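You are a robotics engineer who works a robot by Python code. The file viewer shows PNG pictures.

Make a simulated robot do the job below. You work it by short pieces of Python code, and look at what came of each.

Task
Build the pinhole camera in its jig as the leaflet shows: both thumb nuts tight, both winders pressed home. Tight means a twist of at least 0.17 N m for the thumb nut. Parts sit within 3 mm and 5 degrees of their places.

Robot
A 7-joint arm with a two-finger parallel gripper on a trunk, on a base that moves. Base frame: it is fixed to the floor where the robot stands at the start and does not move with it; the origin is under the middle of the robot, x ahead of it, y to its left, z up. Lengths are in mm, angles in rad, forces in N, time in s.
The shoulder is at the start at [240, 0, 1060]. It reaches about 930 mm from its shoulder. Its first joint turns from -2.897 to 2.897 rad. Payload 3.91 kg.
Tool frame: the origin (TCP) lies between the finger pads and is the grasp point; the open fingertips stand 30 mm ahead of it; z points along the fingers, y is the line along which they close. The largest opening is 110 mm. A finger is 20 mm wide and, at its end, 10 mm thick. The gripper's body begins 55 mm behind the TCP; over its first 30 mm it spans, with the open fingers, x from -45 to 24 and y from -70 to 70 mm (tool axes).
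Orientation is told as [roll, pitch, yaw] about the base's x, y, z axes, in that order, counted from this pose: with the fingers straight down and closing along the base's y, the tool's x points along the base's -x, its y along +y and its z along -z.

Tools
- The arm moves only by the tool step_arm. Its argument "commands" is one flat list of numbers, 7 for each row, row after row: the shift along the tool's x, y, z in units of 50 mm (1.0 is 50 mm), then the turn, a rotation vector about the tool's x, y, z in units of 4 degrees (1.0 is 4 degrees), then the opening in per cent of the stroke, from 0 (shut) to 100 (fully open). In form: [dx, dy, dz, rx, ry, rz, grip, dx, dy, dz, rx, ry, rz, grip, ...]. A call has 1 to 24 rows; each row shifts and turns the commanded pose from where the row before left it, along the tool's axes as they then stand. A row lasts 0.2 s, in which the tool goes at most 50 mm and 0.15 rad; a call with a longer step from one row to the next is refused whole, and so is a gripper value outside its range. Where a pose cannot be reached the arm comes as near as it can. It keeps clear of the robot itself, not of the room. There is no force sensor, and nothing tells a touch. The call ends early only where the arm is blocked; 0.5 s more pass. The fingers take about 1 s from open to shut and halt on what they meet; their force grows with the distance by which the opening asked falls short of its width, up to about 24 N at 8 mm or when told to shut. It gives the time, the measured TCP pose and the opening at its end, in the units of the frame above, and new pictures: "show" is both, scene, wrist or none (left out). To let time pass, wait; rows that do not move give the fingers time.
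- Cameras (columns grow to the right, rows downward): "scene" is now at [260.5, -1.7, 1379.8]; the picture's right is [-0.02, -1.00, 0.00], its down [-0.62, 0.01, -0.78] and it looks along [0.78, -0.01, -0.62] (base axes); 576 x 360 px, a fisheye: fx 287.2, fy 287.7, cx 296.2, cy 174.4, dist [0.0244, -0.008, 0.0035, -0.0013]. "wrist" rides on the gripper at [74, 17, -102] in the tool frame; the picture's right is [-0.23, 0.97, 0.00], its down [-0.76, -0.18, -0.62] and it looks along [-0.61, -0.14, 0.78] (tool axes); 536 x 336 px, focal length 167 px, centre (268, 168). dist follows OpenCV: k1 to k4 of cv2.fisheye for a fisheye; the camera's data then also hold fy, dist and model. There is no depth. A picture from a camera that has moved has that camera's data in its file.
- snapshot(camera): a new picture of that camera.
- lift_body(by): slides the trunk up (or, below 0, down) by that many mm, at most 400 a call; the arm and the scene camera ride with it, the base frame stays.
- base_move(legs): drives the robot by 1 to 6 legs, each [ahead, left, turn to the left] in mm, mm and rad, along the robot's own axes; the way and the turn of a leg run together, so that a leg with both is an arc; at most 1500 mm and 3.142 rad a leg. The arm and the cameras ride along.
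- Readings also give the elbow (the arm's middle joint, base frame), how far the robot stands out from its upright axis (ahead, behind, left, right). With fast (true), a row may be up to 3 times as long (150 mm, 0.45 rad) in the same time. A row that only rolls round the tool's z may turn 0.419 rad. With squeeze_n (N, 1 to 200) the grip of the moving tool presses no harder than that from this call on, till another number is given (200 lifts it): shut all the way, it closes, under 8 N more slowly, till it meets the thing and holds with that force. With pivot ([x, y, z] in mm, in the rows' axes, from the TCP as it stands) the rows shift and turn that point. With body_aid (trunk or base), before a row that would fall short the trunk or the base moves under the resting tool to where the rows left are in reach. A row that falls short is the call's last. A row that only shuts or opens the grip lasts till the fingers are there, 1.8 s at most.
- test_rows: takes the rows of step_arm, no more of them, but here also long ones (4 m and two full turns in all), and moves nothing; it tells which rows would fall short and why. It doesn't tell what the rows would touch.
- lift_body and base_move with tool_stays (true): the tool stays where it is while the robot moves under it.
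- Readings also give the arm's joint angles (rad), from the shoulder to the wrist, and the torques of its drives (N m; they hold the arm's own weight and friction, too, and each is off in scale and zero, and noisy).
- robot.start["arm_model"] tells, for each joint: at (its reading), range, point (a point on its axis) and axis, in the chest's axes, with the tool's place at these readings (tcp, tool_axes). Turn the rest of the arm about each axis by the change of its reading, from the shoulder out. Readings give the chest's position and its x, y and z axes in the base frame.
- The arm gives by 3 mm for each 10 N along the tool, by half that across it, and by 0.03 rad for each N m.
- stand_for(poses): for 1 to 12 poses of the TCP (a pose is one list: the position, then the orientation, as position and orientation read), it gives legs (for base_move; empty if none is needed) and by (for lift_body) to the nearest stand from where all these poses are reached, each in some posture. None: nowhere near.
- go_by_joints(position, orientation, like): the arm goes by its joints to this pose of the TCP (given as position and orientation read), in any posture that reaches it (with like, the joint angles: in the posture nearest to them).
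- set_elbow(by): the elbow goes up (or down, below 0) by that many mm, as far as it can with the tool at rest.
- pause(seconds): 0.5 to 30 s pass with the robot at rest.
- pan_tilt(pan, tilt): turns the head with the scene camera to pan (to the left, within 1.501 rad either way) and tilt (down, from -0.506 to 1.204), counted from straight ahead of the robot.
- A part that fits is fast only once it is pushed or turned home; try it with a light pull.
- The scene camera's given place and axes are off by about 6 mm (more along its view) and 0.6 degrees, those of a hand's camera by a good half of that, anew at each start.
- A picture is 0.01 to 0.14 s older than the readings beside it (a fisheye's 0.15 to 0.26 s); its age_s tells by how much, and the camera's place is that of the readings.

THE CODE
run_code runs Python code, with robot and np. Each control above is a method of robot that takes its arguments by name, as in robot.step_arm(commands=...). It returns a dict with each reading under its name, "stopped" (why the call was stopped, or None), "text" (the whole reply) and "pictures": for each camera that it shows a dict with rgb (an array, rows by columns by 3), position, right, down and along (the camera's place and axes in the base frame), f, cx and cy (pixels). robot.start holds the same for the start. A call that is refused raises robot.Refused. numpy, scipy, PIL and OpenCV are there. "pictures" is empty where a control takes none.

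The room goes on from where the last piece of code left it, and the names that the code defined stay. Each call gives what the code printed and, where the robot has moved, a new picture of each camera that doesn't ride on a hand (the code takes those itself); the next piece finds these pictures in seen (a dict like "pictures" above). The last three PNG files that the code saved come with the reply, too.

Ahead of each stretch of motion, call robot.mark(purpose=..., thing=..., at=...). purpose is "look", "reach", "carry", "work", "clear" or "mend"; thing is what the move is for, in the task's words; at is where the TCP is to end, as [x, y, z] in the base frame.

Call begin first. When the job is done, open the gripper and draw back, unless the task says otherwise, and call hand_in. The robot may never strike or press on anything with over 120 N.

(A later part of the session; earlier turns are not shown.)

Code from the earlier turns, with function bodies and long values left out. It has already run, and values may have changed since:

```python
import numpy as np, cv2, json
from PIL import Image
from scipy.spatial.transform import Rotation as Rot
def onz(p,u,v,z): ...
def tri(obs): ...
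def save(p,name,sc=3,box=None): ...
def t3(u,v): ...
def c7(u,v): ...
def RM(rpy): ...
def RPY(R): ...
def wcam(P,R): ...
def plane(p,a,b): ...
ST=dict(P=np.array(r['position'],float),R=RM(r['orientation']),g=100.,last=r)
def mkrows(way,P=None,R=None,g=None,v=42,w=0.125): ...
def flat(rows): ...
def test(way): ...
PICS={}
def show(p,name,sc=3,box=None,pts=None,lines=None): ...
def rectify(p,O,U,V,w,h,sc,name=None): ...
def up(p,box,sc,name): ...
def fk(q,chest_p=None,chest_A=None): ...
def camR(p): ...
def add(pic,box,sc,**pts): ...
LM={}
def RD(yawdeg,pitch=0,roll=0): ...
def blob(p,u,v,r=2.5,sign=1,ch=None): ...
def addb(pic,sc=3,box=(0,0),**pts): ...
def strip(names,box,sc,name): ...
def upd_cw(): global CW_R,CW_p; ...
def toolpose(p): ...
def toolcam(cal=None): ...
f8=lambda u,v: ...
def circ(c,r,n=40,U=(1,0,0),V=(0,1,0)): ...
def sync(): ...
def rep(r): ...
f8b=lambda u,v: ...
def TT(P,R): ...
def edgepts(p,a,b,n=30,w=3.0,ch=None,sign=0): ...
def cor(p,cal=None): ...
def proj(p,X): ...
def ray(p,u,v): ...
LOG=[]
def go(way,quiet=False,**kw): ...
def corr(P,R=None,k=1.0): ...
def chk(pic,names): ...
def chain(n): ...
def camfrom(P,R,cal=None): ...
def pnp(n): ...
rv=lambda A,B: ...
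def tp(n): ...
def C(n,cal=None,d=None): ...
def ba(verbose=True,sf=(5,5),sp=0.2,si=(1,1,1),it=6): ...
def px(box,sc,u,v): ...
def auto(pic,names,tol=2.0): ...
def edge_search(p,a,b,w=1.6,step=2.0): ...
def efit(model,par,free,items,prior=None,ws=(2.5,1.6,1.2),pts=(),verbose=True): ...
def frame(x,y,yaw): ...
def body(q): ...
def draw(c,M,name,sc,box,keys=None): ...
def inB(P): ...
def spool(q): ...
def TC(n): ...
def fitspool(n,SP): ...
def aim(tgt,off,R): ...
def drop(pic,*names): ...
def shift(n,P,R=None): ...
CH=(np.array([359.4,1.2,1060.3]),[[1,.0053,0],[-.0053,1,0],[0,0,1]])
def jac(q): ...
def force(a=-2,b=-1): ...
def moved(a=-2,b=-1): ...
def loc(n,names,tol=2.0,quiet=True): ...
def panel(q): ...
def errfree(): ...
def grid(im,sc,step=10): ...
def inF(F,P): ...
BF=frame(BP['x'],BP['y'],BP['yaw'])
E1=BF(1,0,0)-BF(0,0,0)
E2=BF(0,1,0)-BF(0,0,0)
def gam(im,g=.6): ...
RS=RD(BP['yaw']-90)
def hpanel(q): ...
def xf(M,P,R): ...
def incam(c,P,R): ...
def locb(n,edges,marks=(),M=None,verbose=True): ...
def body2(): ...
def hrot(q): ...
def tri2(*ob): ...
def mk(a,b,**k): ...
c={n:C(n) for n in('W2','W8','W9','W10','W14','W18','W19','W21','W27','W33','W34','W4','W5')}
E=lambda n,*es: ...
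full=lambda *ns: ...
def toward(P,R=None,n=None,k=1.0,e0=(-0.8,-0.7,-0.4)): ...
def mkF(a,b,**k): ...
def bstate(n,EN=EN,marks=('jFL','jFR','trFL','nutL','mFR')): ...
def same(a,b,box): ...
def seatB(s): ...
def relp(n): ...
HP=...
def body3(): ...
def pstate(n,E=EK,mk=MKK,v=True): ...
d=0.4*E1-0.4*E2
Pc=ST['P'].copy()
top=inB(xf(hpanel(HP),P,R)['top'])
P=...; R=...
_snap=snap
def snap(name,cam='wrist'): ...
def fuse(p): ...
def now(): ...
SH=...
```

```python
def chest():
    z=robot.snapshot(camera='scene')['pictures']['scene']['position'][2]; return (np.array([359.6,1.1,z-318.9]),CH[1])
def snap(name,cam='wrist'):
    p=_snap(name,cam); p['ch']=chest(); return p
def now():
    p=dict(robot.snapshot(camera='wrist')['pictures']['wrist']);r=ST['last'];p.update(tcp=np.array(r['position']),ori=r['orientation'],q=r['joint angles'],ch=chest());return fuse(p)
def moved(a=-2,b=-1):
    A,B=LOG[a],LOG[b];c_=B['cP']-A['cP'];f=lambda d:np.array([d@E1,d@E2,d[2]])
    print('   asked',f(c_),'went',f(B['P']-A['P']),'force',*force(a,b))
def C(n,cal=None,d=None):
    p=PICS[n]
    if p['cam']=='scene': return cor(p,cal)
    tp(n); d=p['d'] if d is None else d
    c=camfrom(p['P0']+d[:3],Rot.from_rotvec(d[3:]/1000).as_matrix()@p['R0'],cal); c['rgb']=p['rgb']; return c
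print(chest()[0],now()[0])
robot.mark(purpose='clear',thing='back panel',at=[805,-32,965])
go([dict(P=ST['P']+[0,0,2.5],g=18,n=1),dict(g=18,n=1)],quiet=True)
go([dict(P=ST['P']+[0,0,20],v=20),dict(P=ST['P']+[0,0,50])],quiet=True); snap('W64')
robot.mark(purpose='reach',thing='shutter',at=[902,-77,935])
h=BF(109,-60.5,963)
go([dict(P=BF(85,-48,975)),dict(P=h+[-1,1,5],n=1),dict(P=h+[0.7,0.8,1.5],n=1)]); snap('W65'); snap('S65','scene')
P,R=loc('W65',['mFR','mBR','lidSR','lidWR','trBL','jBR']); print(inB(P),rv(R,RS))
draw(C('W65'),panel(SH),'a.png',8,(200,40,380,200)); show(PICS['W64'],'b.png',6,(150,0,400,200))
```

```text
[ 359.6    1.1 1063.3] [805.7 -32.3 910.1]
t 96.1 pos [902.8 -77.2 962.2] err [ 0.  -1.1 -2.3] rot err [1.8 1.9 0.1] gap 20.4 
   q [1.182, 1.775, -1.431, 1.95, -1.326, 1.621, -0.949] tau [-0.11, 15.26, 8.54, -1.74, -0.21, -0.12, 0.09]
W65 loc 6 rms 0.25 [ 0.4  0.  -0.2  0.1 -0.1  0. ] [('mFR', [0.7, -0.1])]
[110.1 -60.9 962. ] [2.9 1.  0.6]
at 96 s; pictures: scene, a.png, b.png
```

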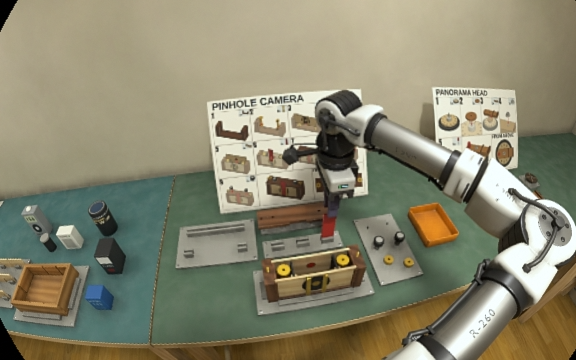

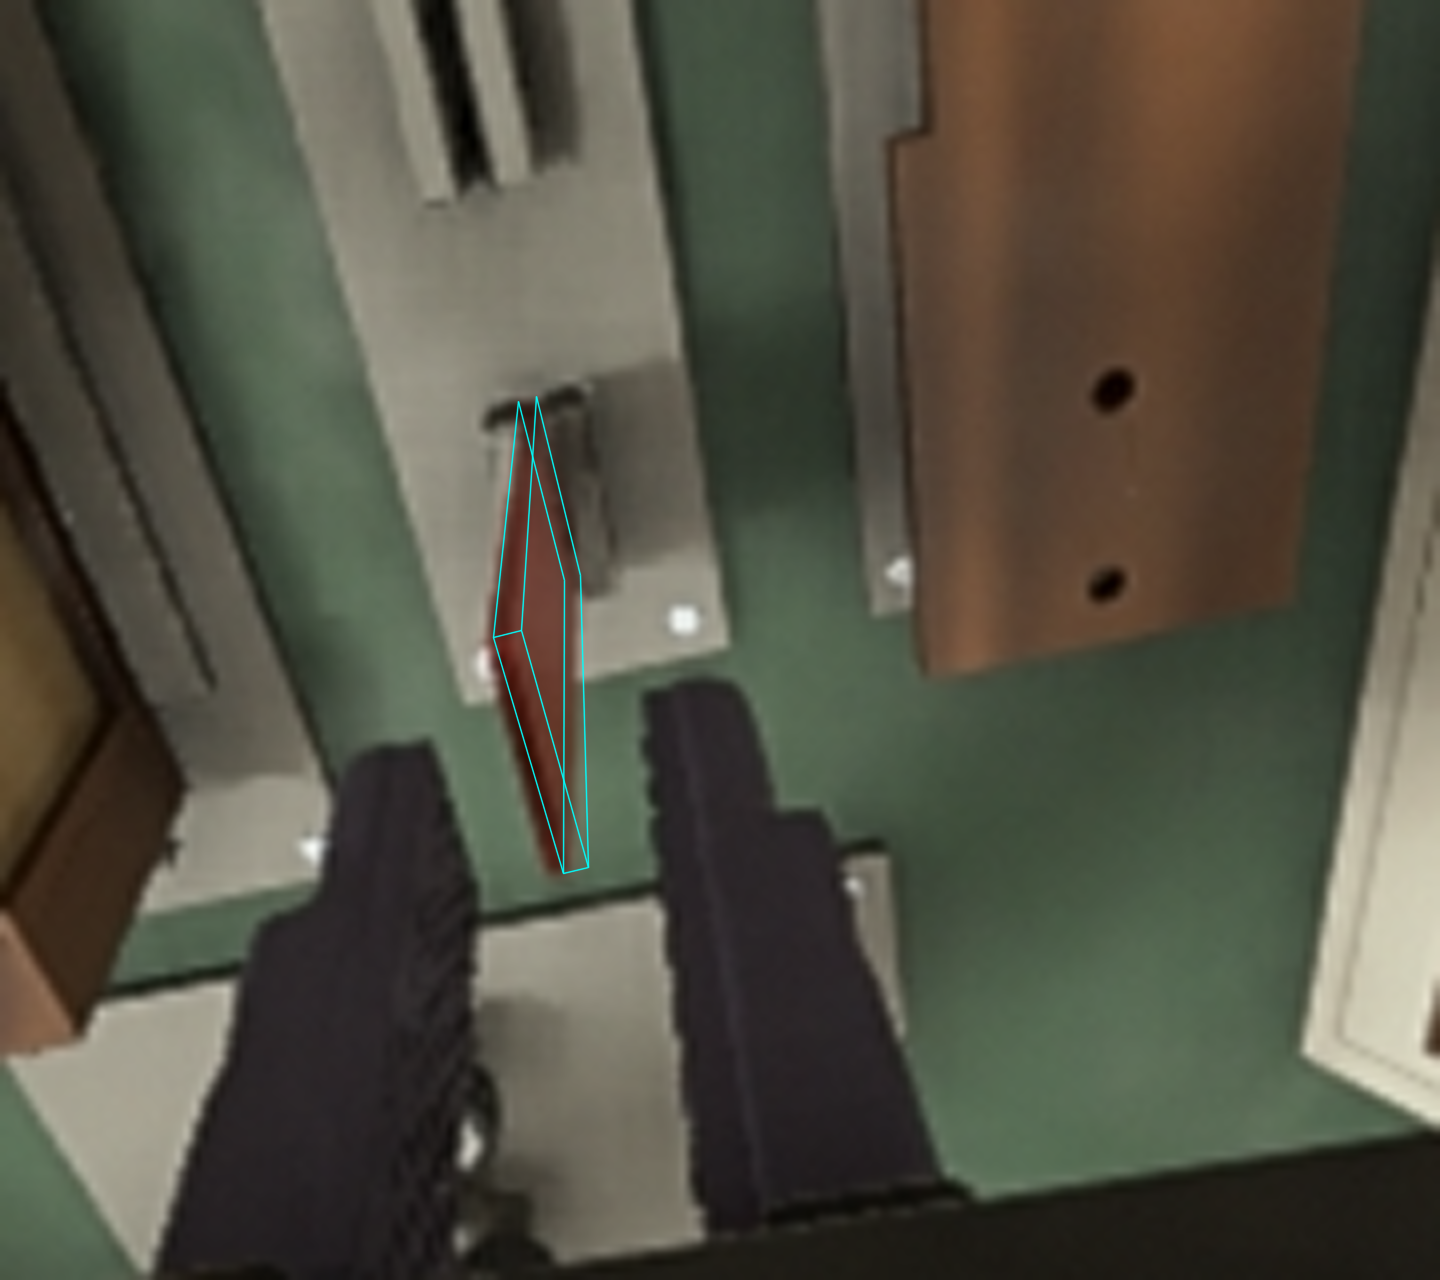

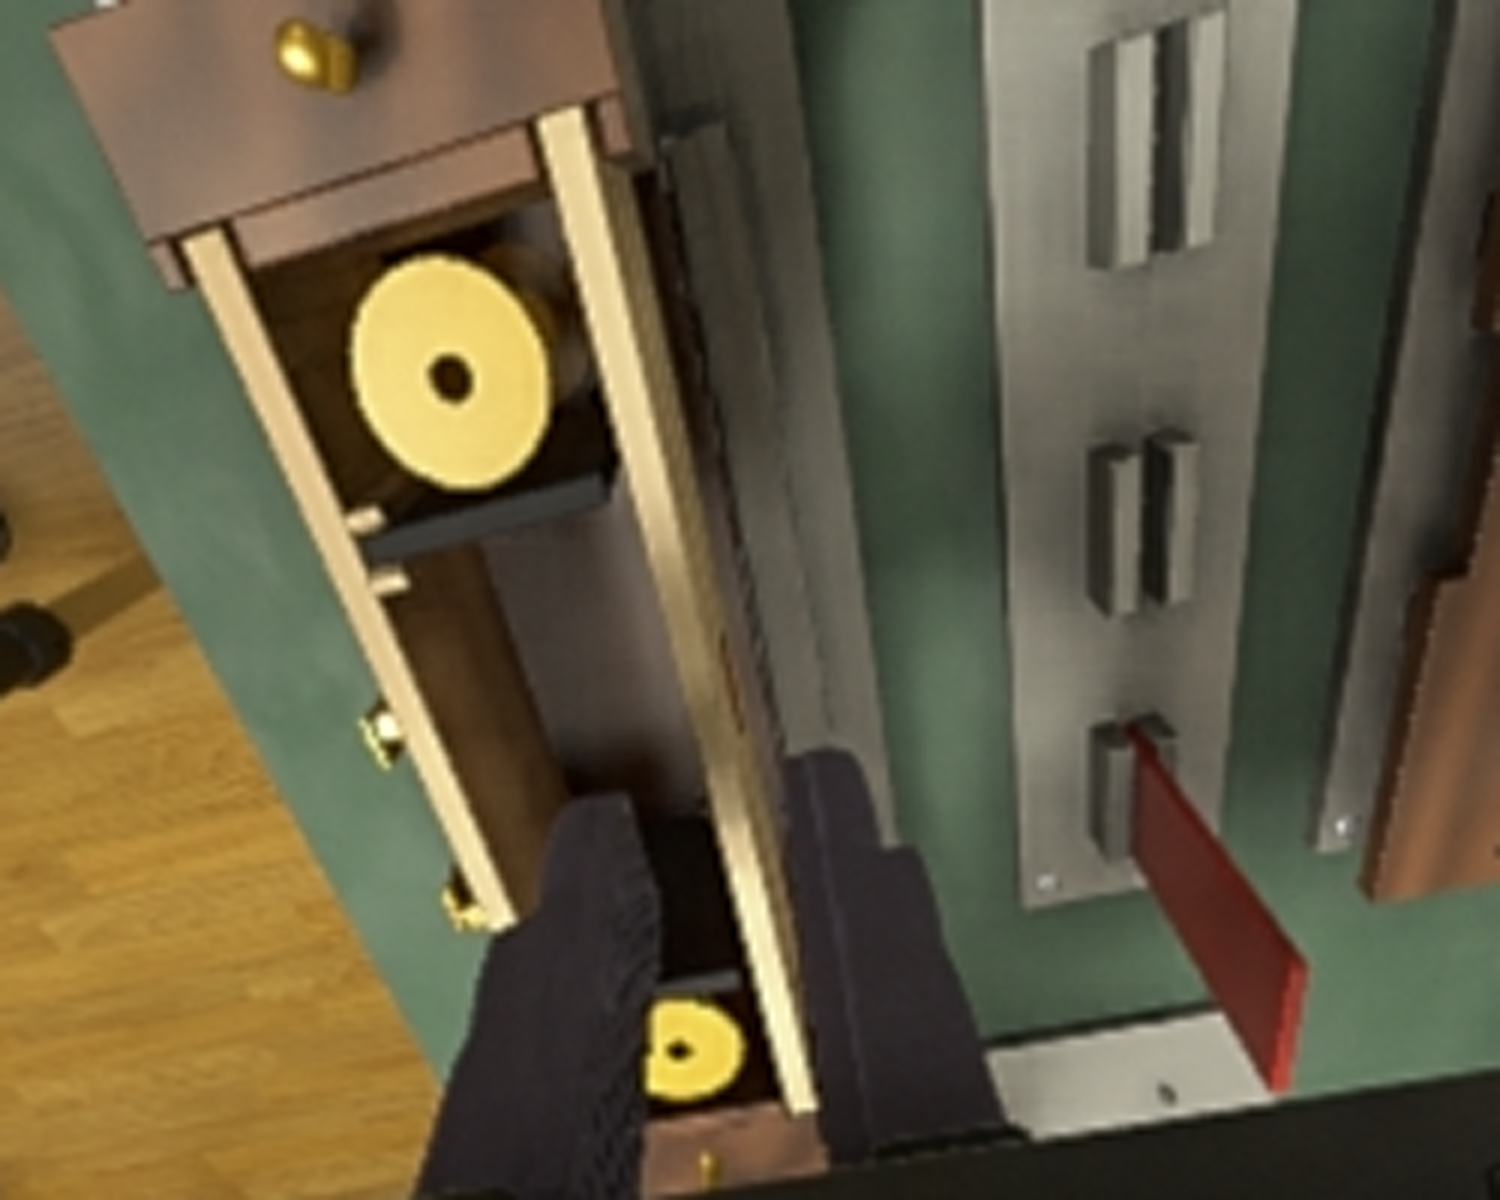

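```python
SH=efit(panel,dict(SH,yaw=9.85),['x','y','L','zt','lean'],[(C('W65'),*e) for e in(('topF',.1,.9),('vLF',.3,.95),('vRB',.3,.9),('endR',.1,.9))]+E('W21',('vLB',.4,.9),('vRF',.3,.9),*full('topB','topF','endR'))+E('W27',('vRF',.3,.9),*full('topB','topF','endR'))+E('W57',('vRF',.3,.9),*full('topB','topF','endR'))+E('W2',*full('topB'),('vLF',.4,.9),('vRF',.4,.9)),ws=(1.8,1.2)); print(inB([SH['x'],SH['y'],SH['zt']]))
tg=BF(109.6,-60.4,935.2); MK=['mBR','lidSR','lidWR']
go([dict(toward(tg,RS,'W65',0.7),v=8)]); snap('W66'); P,R=loc('W66',MK); print(inB(P),rv(R,RS))
way=[dict(g=0,n=1)]
if abs(inB(P)[0]-109.6)>0.7: way=[dict(P=ST['P']+0.8*(tg-P),n=1)]+way
go(way); snap('W67'); P,R=loc('W67',MK); o=R.T@(np.array([SH['x'],SH['y'],SH['zt']])-P); e=R.T@rv(RS,R); print('top in tool',o,e)
HP=dict(x=o[0],y=-0.15,z=o[2],rx=0,ry=e[1],rz=2,t=3,L=30.3,H=SH['zt']-828)
draw(TC('W67'),hpanel(HP),'a.png',12,(240,80,310,170))
```

```text
{'x': (900.47, 0.09), 'y': (-76.41, 0.1), 'L': (29.19, 0.2), 'zt': (925.0, 0.16), 'lean': (-26.64, 2.99)}
[('vRF', 15, 0.32), ('endR', 2, -0.47), ('topB', 7, -0.35), ('vRF', 13, -0.3), ('topB', 5, 1.38), ('vLF', 6, -0.81)] []
[107.5 -59.7 925. ]
t 97.3 pos [904.7 -77.2 936.4] err [ 2.1 -1.5 -0.7] rot err [2.6 0.5 0.9] gap 20.4 
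   q [1.18, 1.745, -1.478, 1.965, -1.374, 1.587, -0.942] tau [-0.74, 14.63, 8.04, -1.92, -0.17, -0.1, 0.04]
W66 loc 3 rms 0.25 [-0.2  0.  -0.2 -0.1  0.2  0.4] [('mBR', [0.2, 0.5])]
[111.4 -61.2 936.2] [1.8 0.  0.5]
t 98.1 pos [902.3 -76.2 934.6] err [ 1.2 -0.8 -1.7] rot err [ 2.6 -1.1  2.1] gap 2.1 
   q [1.183, 1.744, -1.48, 1.974, -1.377, 1.583, -0.939] tau [-0.32, 14.77, 8.53, -1.5, -0.13, -0.02, 0.04]
W67 loc 3 rms 0.21 [-0.4 -0.4  0.1 -0.   0.  -0.4] []
top in tool [ 0.4 -1.5  9.8] [ 2.  -1.5  1. ]
at 98 s; pictures: scene, a.png
```

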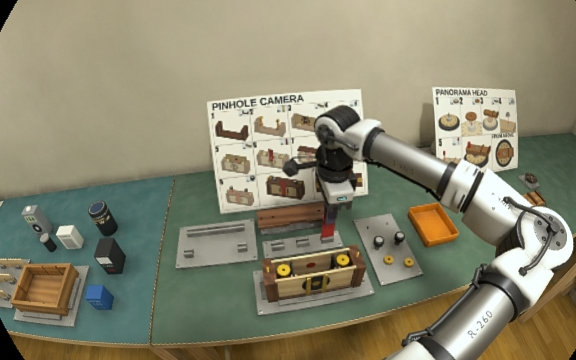

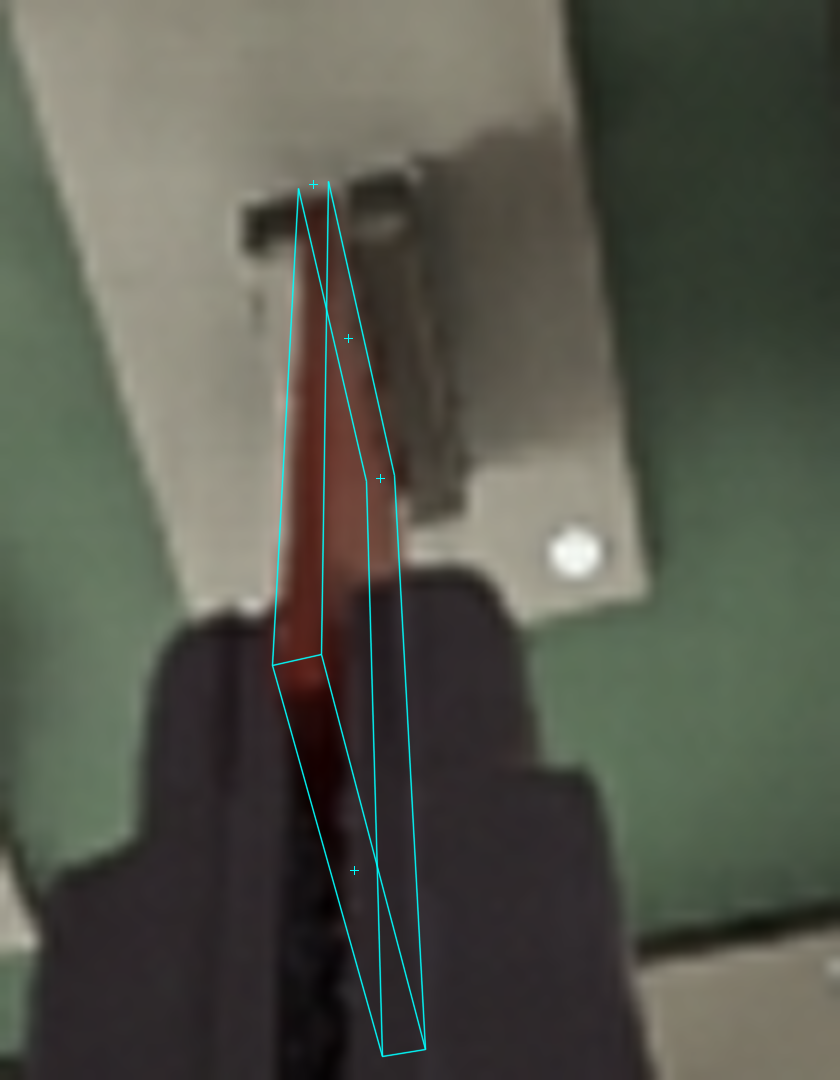

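```python
robot.mark(purpose='carry',thing='shutter',at=[758,-41,945])
ZF=P[2]-827.6; Pc=ST['P'].copy(); h=BF(-27.3,0,913+ZF)
go([dict(P=Pc+[0,0,18],v=18),dict(P=Pc+[0,0,58]),dict(P=BF(90,-52,1035),R=RS),dict(P=h+[10,-2,14]),dict(P=h+[1.5,0.5,5],n=1),dict(P=h+[0,0.8,2.5],n=1),dict(P=h+[0,0.8,1.5],n=1)]); snap('W68'); snap('S68','scene')
show(PICS['W68'],'a.png',8,(200,0,380,190)); show(PICS['S68'],'b.png',12,(265,215,365,310))
```

```text
t 100.5 pos [ 757.7  -39.6 1018.3] err [ 0.3  0.2 -3.4] rot err [0.9 0.7 0.9] gap 2.0 
   q [1.408, 1.843, -1.145, 2.356, -1.077, 1.662, -0.709] tau [-0.28, 10.8, 6.63, -3.42, -0.14, -0.01, 0.0]
at 101 s; pictures: scene, a.png, b.png
```

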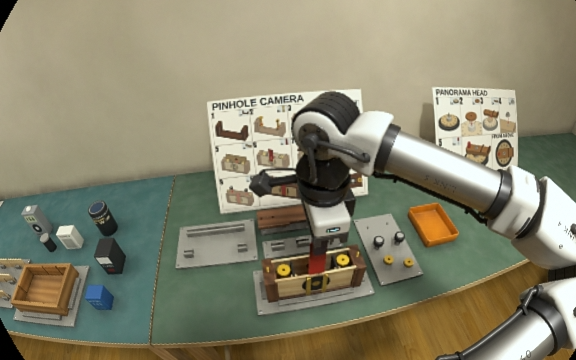

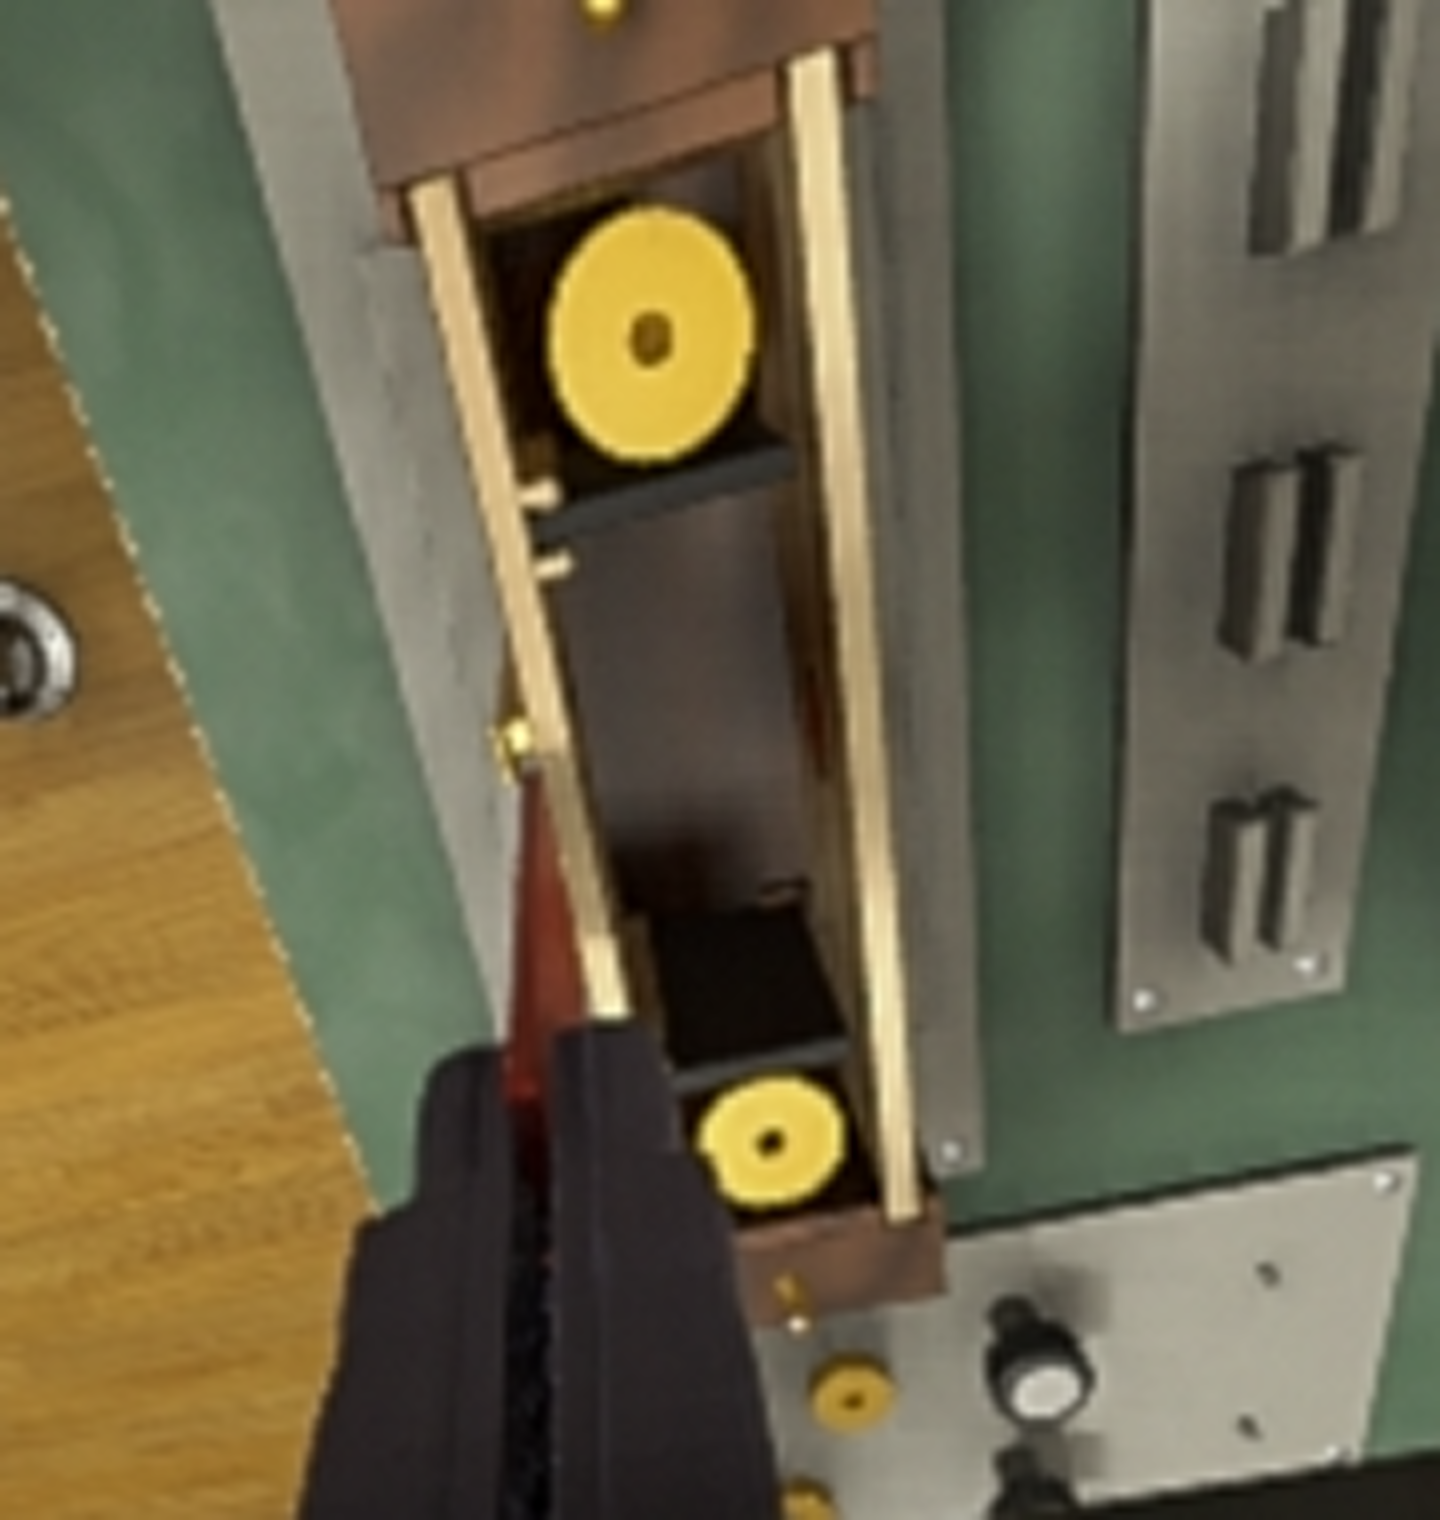

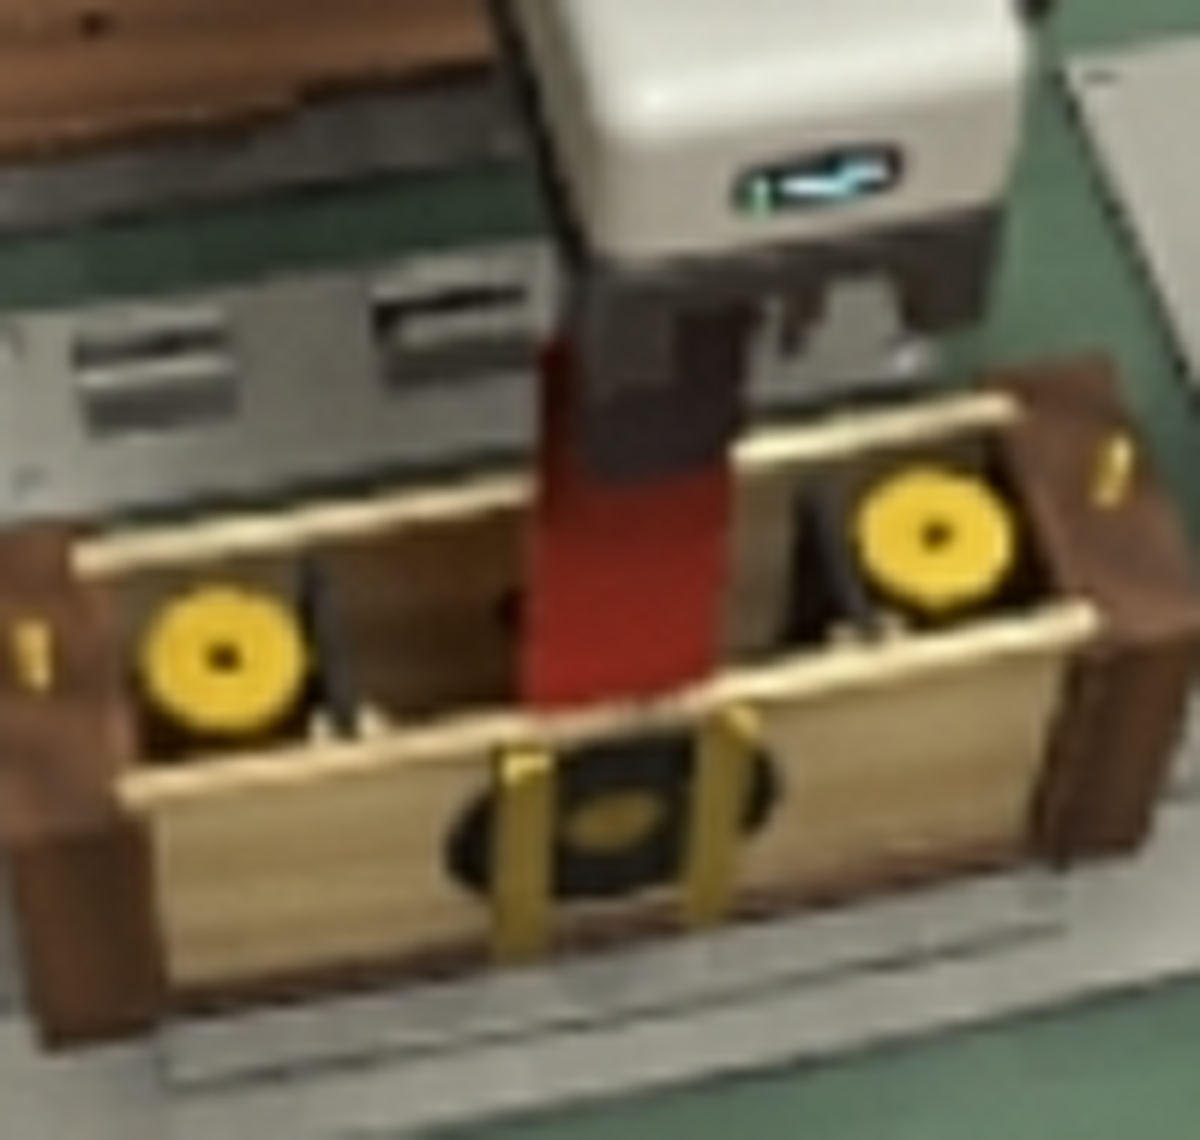

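```python
KQ=mkF(22.1,0.3,zt=905.1)
def body4():
    M=body3(); M.update({'k'+k:v for k,v in panel(KQ).items()}); M['Lhole']=BF(0,60,903.3);M['Rhole']=BF(0,-60,903.3); return M
ES=[('LFside',.05,.8),('LBside',.05,.45),('Linner',.2,.8),('Router',.45,.95),('RBside',.3,.9),('ftopF',.06,.3),('ftopB',.03,.2),('ktopF',.05,.95),('ktopB',.05,.9)]+[('Lsp%d'%i,0,1) for i in range(0,24,3)]+[('Rsp%d'%i,0,1) for i in range(0,24,4)]
MKS=['mFR','mBR','trBL','nutL','jBR']
P,R=locb('W68',ES,MKS,M=body4()); print(inB(P),rv(R,RS))
def locs(n,edges,marks,M=None,verbose=True):
    c0=cor(PICS[n]);M=dict(M or body4());pts=[]
    for k,r,sg in marks:
        if k in LM: M[k]=LM[k]
        q=proj(c0,M[k]);o=np.array(blob(PICS[n],*q,r,sg))
        if np.hypot(*(o-q))<2.2: pts.append((k,o))
    M={k:M[k] for k in {e[0] for e in edges}|{k for k,o in pts}};O=BF(0,0,880);keys=list('xyzabc')
    def TR(q): R=Rot.from_rotvec(np.array([q['a'],q['b'],q['c']])/1000).as_matrix(); return O-R@O+[q['x'],q['y'],q['z']],R
    q=efit(lambda q:xf(M,*TR(q)),dict.fromkeys(keys,0.),keys,[(c0,*e) for e in edges],prior=dict(x=3,y=3,z=3,a=6,b=6,c=6),pts=[(c0,k,o,.25) for k,o in pts],ws=(2,1.3),verbose=verbose)
    return incam(c0,*TR(q))
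SE=[('Louter',.1,.9),('LFvo',.2,.9),('RFvo',.2,.9),('Router',.1,.9),('LBside',.2,.9),('RBside',.3,.9),('ktopB',.05,.4),('ktopB',.75,.95)]; SM=[('Lhole',1.8,-1),('Rhole',1.8,-1),('jFL',2,1),('jFR',2,1),('nutL',1.5,-1),('nutR',1.5,-1)]
cs=locs('S68',SE,SM); sc_=incam(cs,P,R); tc=TC('W68')
HP.update(x=-0.5,z=11.3,H=ZF-11.3,L=30)
HS=efit(hpanel,HP,['x','y','rx','ry','L','H'],[(tc,'vLF',.1,.8),(tc,'botB',.1,.9),(tc,'vRB',.02,.25),(sc_,'vLF',.05,.6),(sc_,'vRF',.05,.6)],prior=dict(x=1,y=.3,rx=6,ry=4,L=.7,H=1),ws=(1.8,1.2))
Mh=xf(hpanel(HS),P,R); print({k:inB(Mh[k]) for k in('footL','footR','top')})
draw(C('W68'),Mh,'a.png',16,(250,80,300,150)); draw(cs,Mh,'b.png',16,(295,235,340,300))
Image.fromarray(np.vstack([grid(gam(rectify(C(n),BF(-35,-30,905),E2,E1,60,15,26),.9),26,5) for n in('W40','W50','W53','W68')])).save('c.png')
```

```text
{'x': (0.74, 0.16), 'y': (-0.03, 0.18), 'z': (-0.42, 0.28), 'a': (-0.59, 1.25), 'b': (0.18, 1.14), 'c': (-3.77, 1.07)}
[('Linner', 19, 0.77), ('ftopF', 21, 0.38), ('Lsp0', 2, 0.52), ('Lsp18', 2, 0.36), ('Lsp21', 2, 0.55), ('Rsp0', 2, 0.39), ('Rsp4', 2, 0.61), ('Rsp8', 2, 0.61), ('Rsp12', 1, -0.89), ('Rsp20', 2, 0.3)] []
[ -26.1    0.8 1017.9] [ 0.3  0.9 -2.8]
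{'x': (-0.29, 0.53), 'y': (0.74, 0.15), 'z': (1.18, 0.78), 'a': (-0.98, 3.22), 'b': (2.36, 5.6), 'c': (-1.37, 2.65)}
[('LBside', 4, 0.32)] [('jFL', [-0.6, -0.6])]
{'x': (0.82, 0.34), 'y': (0.47, 0.28), 'rx': (4.15, 3.66), 'ry': (-1.02, 3.86), 'L': (29.99, 0.41), 'H': (95.32, 1.19)}
[('vRB', 3, -0.34)] []
{'footL': array([-26.1,  16.5, 911.2]), 'footR': array([-26.2, -13.4, 911.3]), 'top': array([ -25.7,    1.6, 1006.6])}
at 101 s; pictures: a.png, b.png, c.png
```

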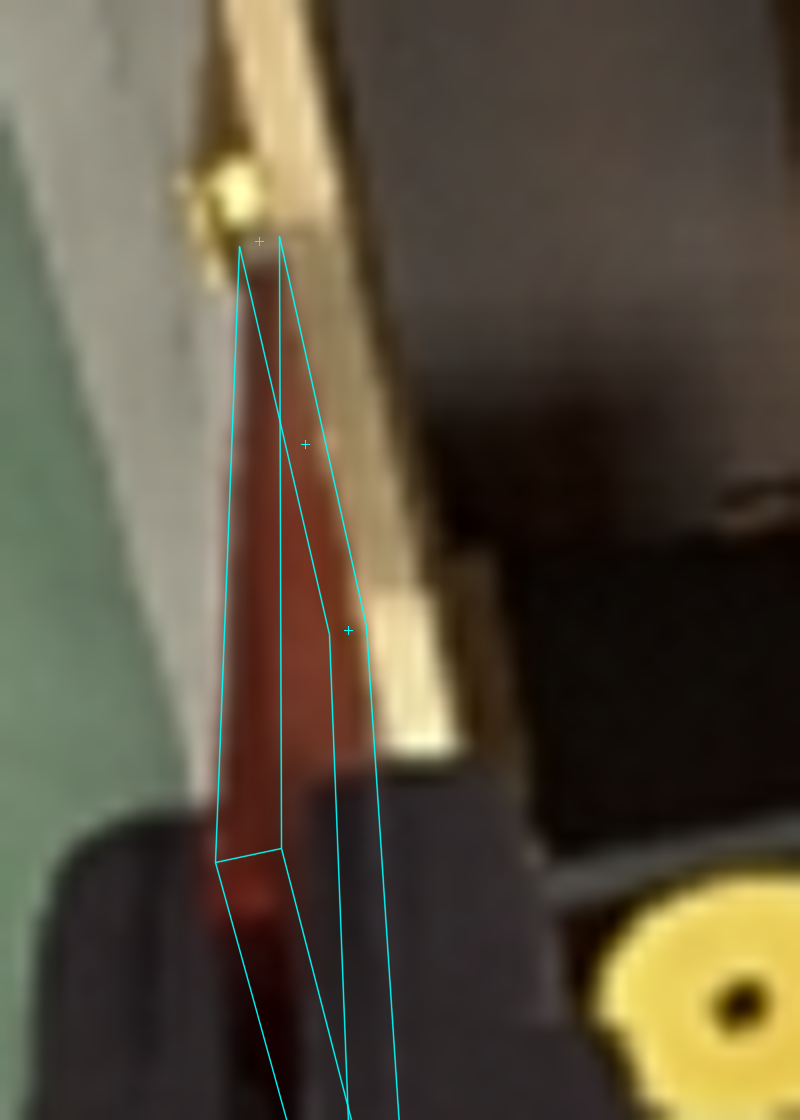

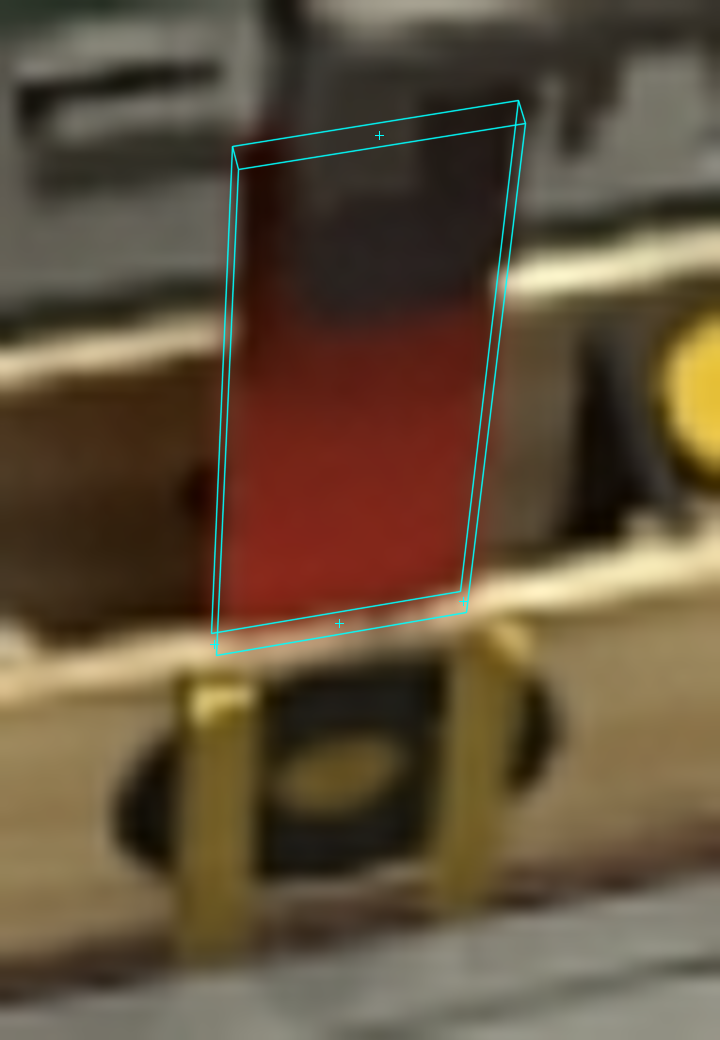

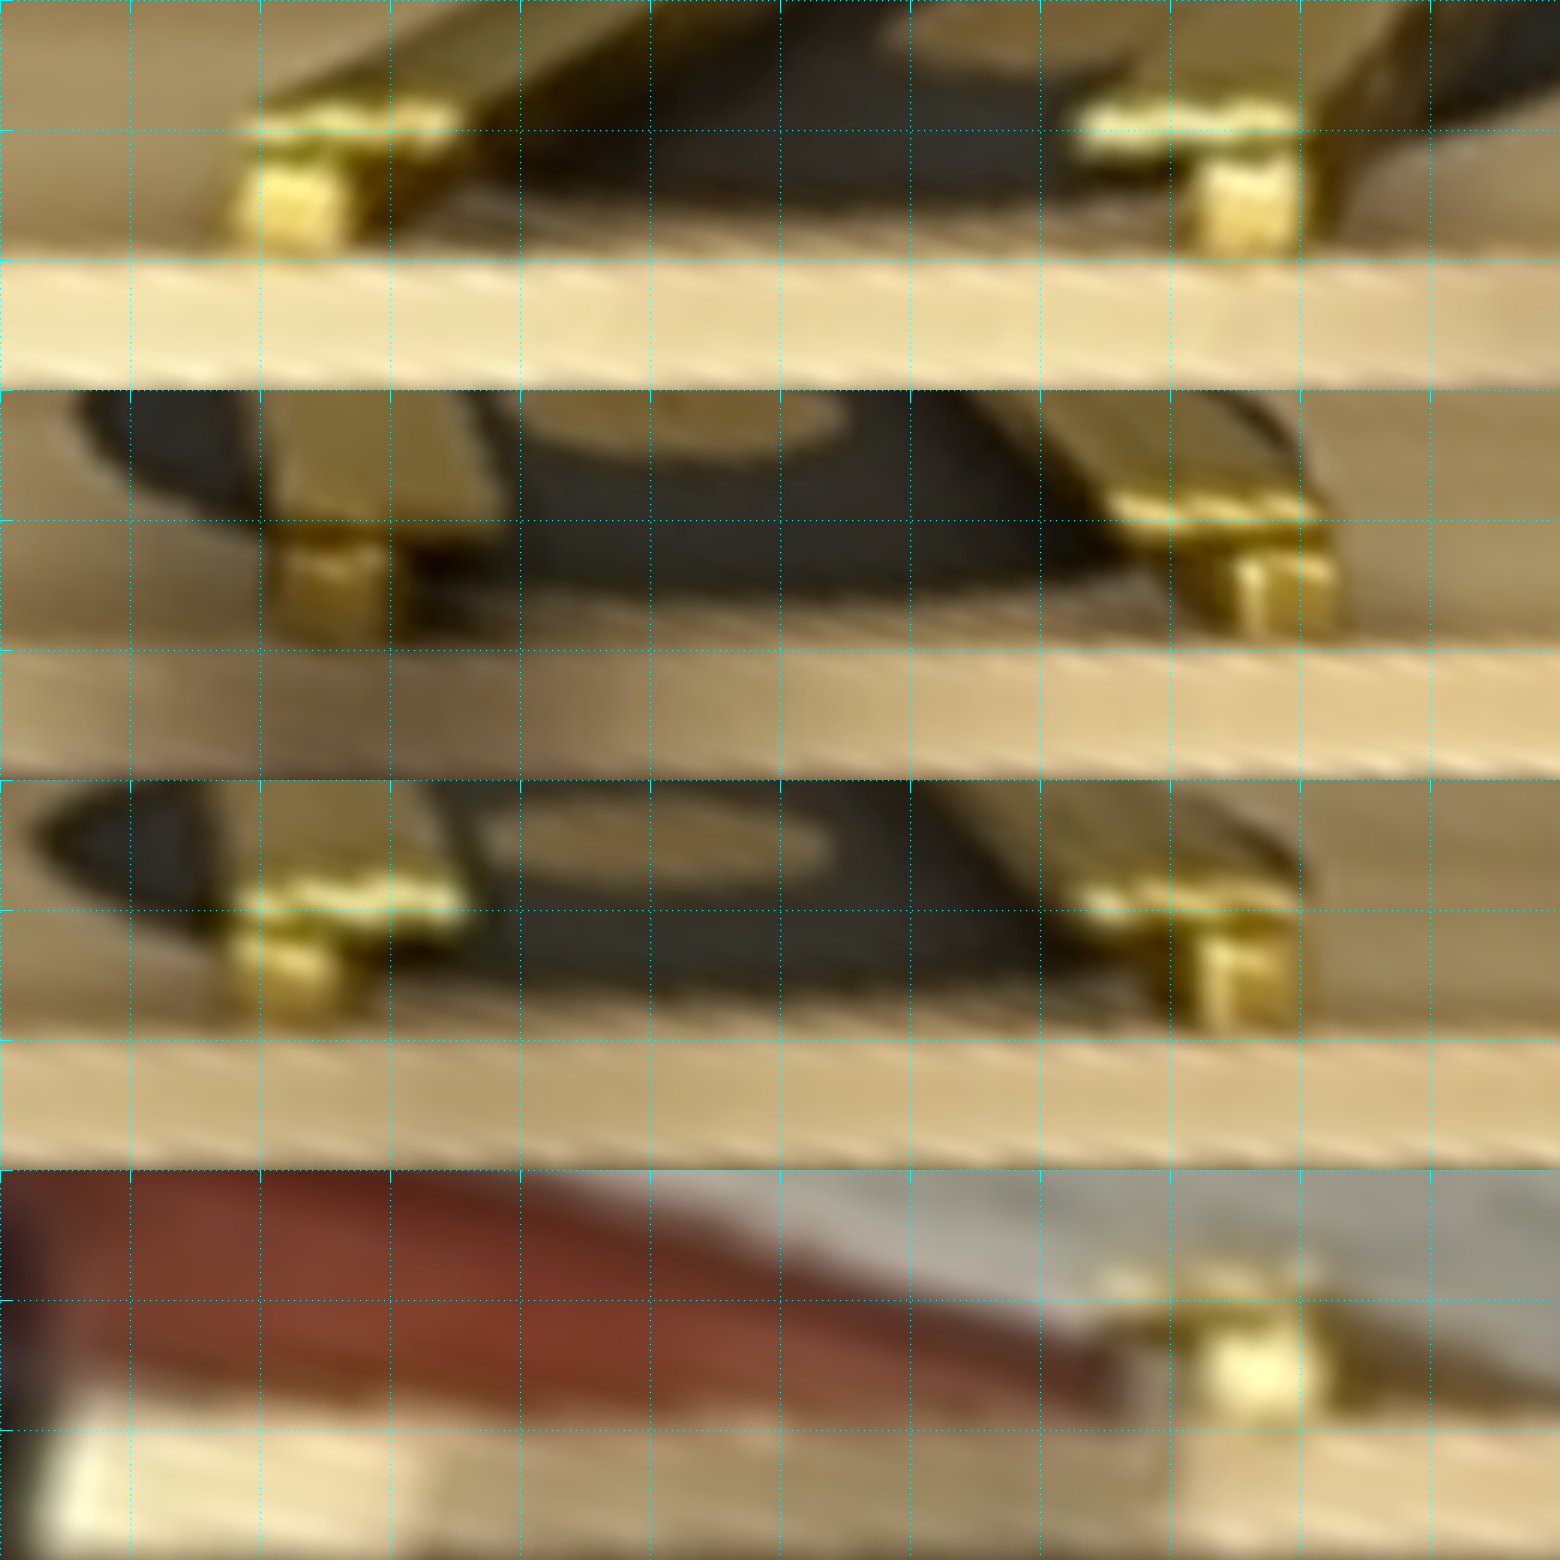

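```python
HP=dict(HS,x=0.4,H=93.5); RT=RS@hrot(HP).T; FOOT=hpanel(HP)['foot']
go([dict(P=ST['P']-1.0*E1-1.4*E2-[0,0,4.5],n=2)]); moved(); snap('W69'); snap('S69','scene')
def sstate(n):
    P,R=locb('W'+n,ES,MKS,M=body4(),verbose=False); Mh=xf(hpanel(HP),P,R); print({k:inB(Mh[k]) for k in('footL','footR','top')},rv(R,RT)); return Mh
Mh=sstate('69'); cs=locs('S69',SE,SM,verbose=False)
draw(C('W69'),Mh,'a.png',16,(250,80,300,150)); draw(cs,Mh,'b.png',16,(295,235,340,300))
Image.fromarray(grid(gam(rectify(C('W69'),BF(-35,-30,905),E2,E1,60,15,26),.9),26,5)).save('c.png')
```

```text
t 101.2 pos [ 758.1  -41.6 1014.4] err [ 1.4 -0.3 -2.7] rot err [ 2.1 -0.1 -0.4] gap 2.0 
   q [1.412, 1.836, -1.154, 2.36, -1.087, 1.658, -0.71] tau [-0.17, 10.95, 6.56, -3.41, -0.16, -0.11, 0.02]
   asked [-1.  -1.4 -4.5] went [ 0.  -2.1 -3.9] force [ 0.1  0.1 -0.3] [0.03, -0.05, -0.02]
{'footL': array([-26.4,  14.7, 909.7]), 'footR': array([-26.6, -15.3, 909.7]), 'top': array([ -26.1,   -0.4, 1003.2])} [ 0.2  3.9 -5.3]
at 101 s; pictures: scene, a.png, b.png, c.png
```

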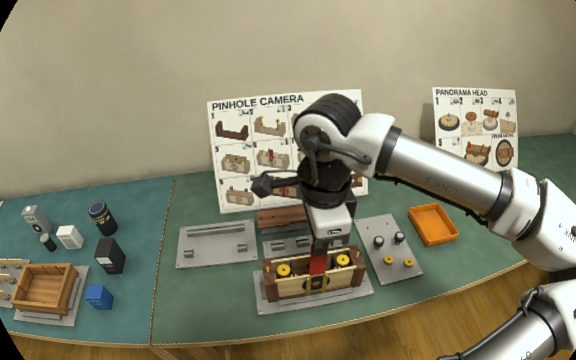

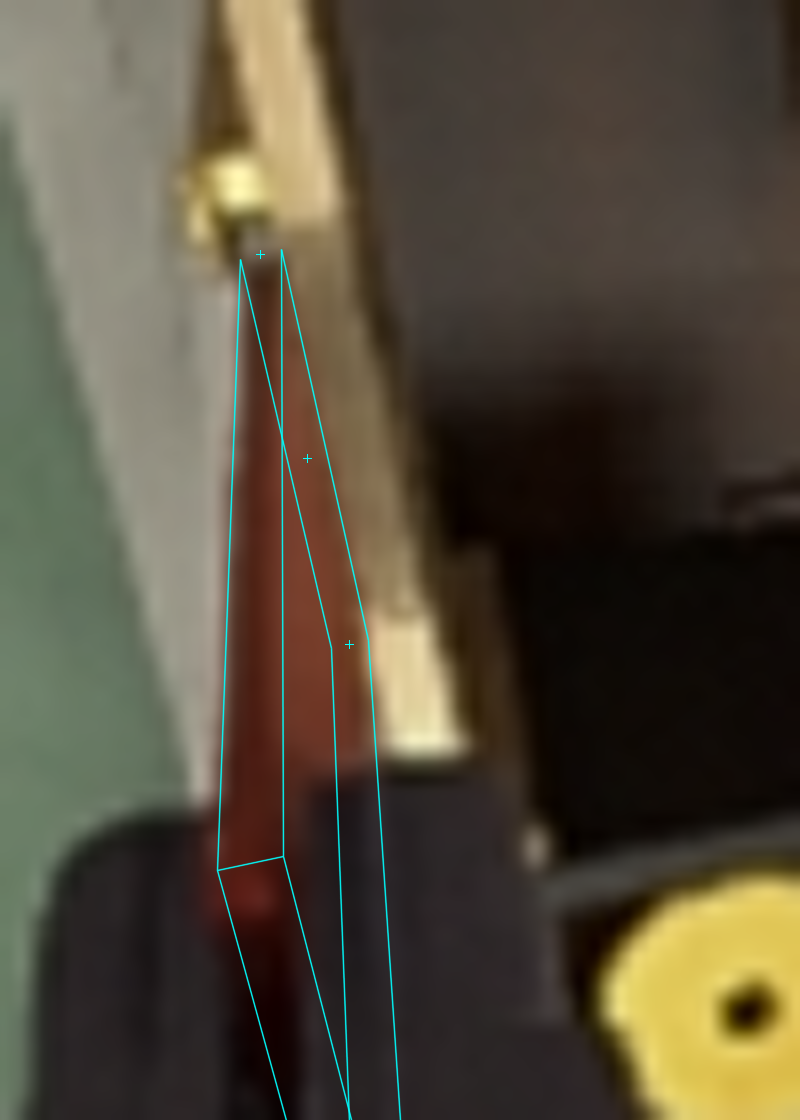

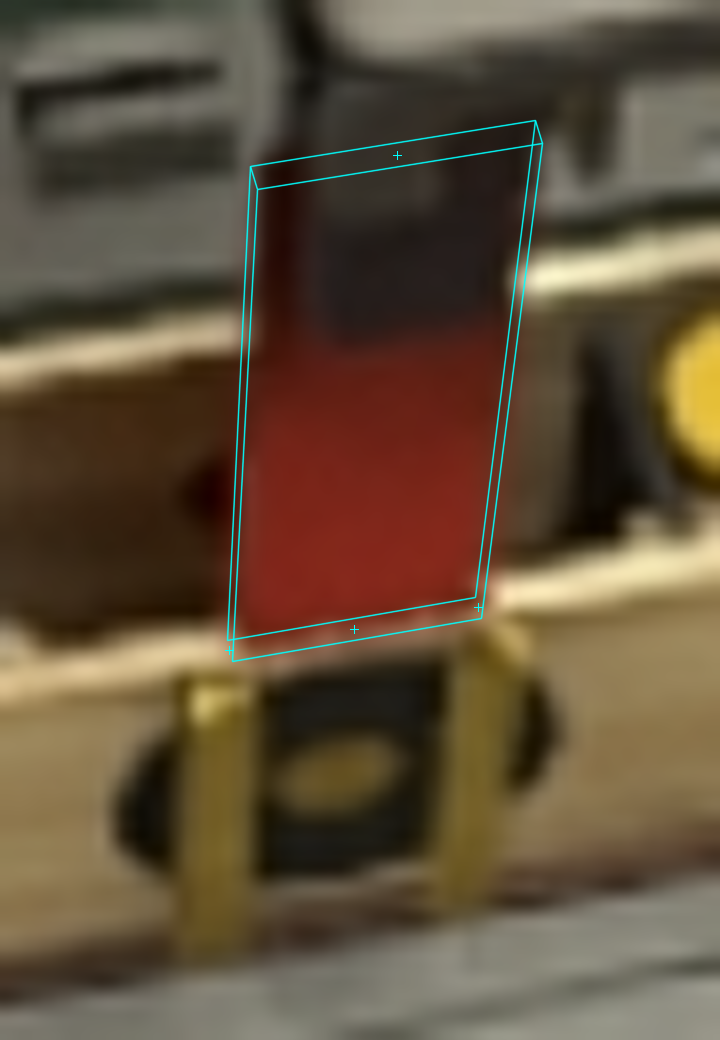

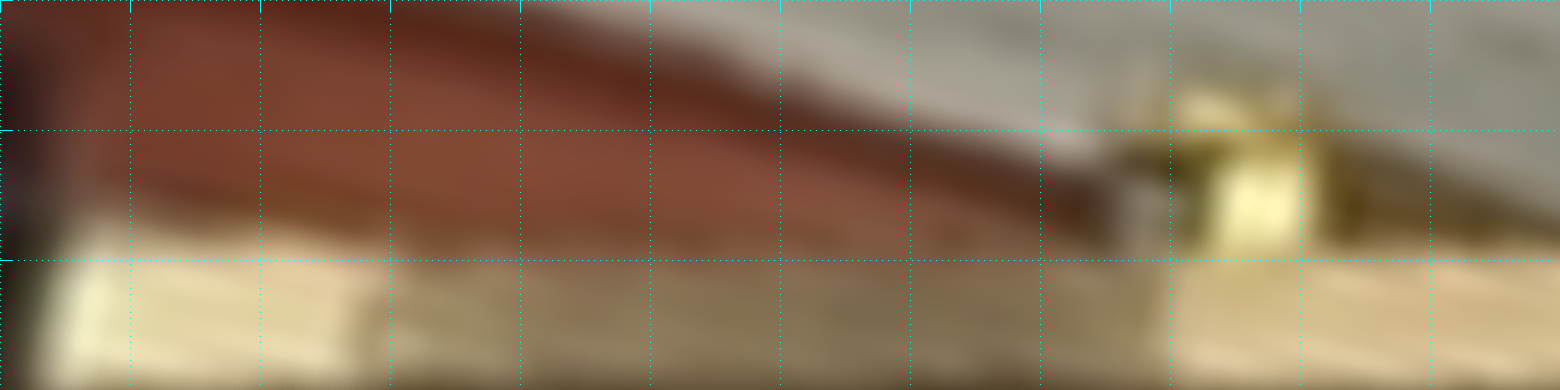

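```python
go([dict(P=ST['P']-0.8*E1+0.3*E2-[0,0,1.5],n=1)],quiet=True); moved(); snap('W70'); Mh=sstate('70'); e=inB(Mh['foot'])-[-27.25,-0.1,0]; print(e)
if abs(e[0])<0.6 and abs(e[1])<0.9:
    d=-e[0]*E1*.6-e[1]*E2*.6
    go([dict(P=ST['P']+d-[0,0,.5],n=1),dict(P=ST['P']+d-[0,0,10],v=2)]); moved(); snap('W71'); Mh=sstate('71')
    draw(C('W71'),Mh,'a.png',16,(250,80,300,150))
```

```text
asked [-0.8  0.3 -1.5] went [-2.5  0.8 -1.1] force [ 1.   0.2 -0.8] [-0.08, 0.2, -0.05]
{'footL': array([-28.5,  15.1, 908.5]), 'footR': array([-28.6, -14.9, 908.6]), 'top': array([ -28.2,    0.1, 1002.1])} [-1.5  3.6 -3.4]
[ -1.3   0.2 908.6]
at 102 s; pictures: scene
```

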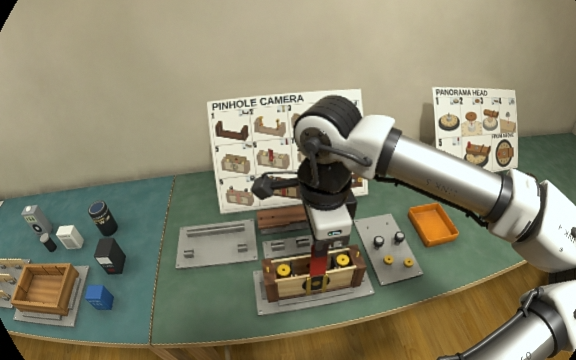

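```python
go([dict(P=ST['P']+0.8*E1-0.1*E2-[0,0,1.8],n=2)]); moved(); snap('W71'); Mh=sstate('71'); e=inB(Mh['foot'])-[-27.25,-0.1,0]; print(e)
Image.fromarray(grid(gam(rectify(C('W71'),BF(-35,-30,905),E2,E1,60,15,26),.9),26,5)).save('c.png')
```

```text
t 102.2 pos [ 756.8  -41.7 1012. ] err [ 0.2 -0.5 -1.8] rot err [0.9 0.3 0.5] gap 2.0 
   q [1.414, 1.834, -1.157, 2.367, -1.091, 1.656, -0.709] tau [-0.71, 10.77, 6.26, -3.82, -0.18, -0.09, 0.0]
   asked [ 0.8 -0.1 -1.8] went [ 1.3 -0.6 -1.3] force [ 1.  -0.1  0.6] [-0.03, 0.18, 0.08]
{'footL': array([-27.5,  14.8, 907.6]), 'footR': array([-27.7, -15.2, 907.6]), 'top': array([ -27.2,   -0.2, 1001.1])} [-1.4  4.3 -4.9]
[ -0.4  -0.1 907.6]
at 102 s; pictures: scene, c.png
```

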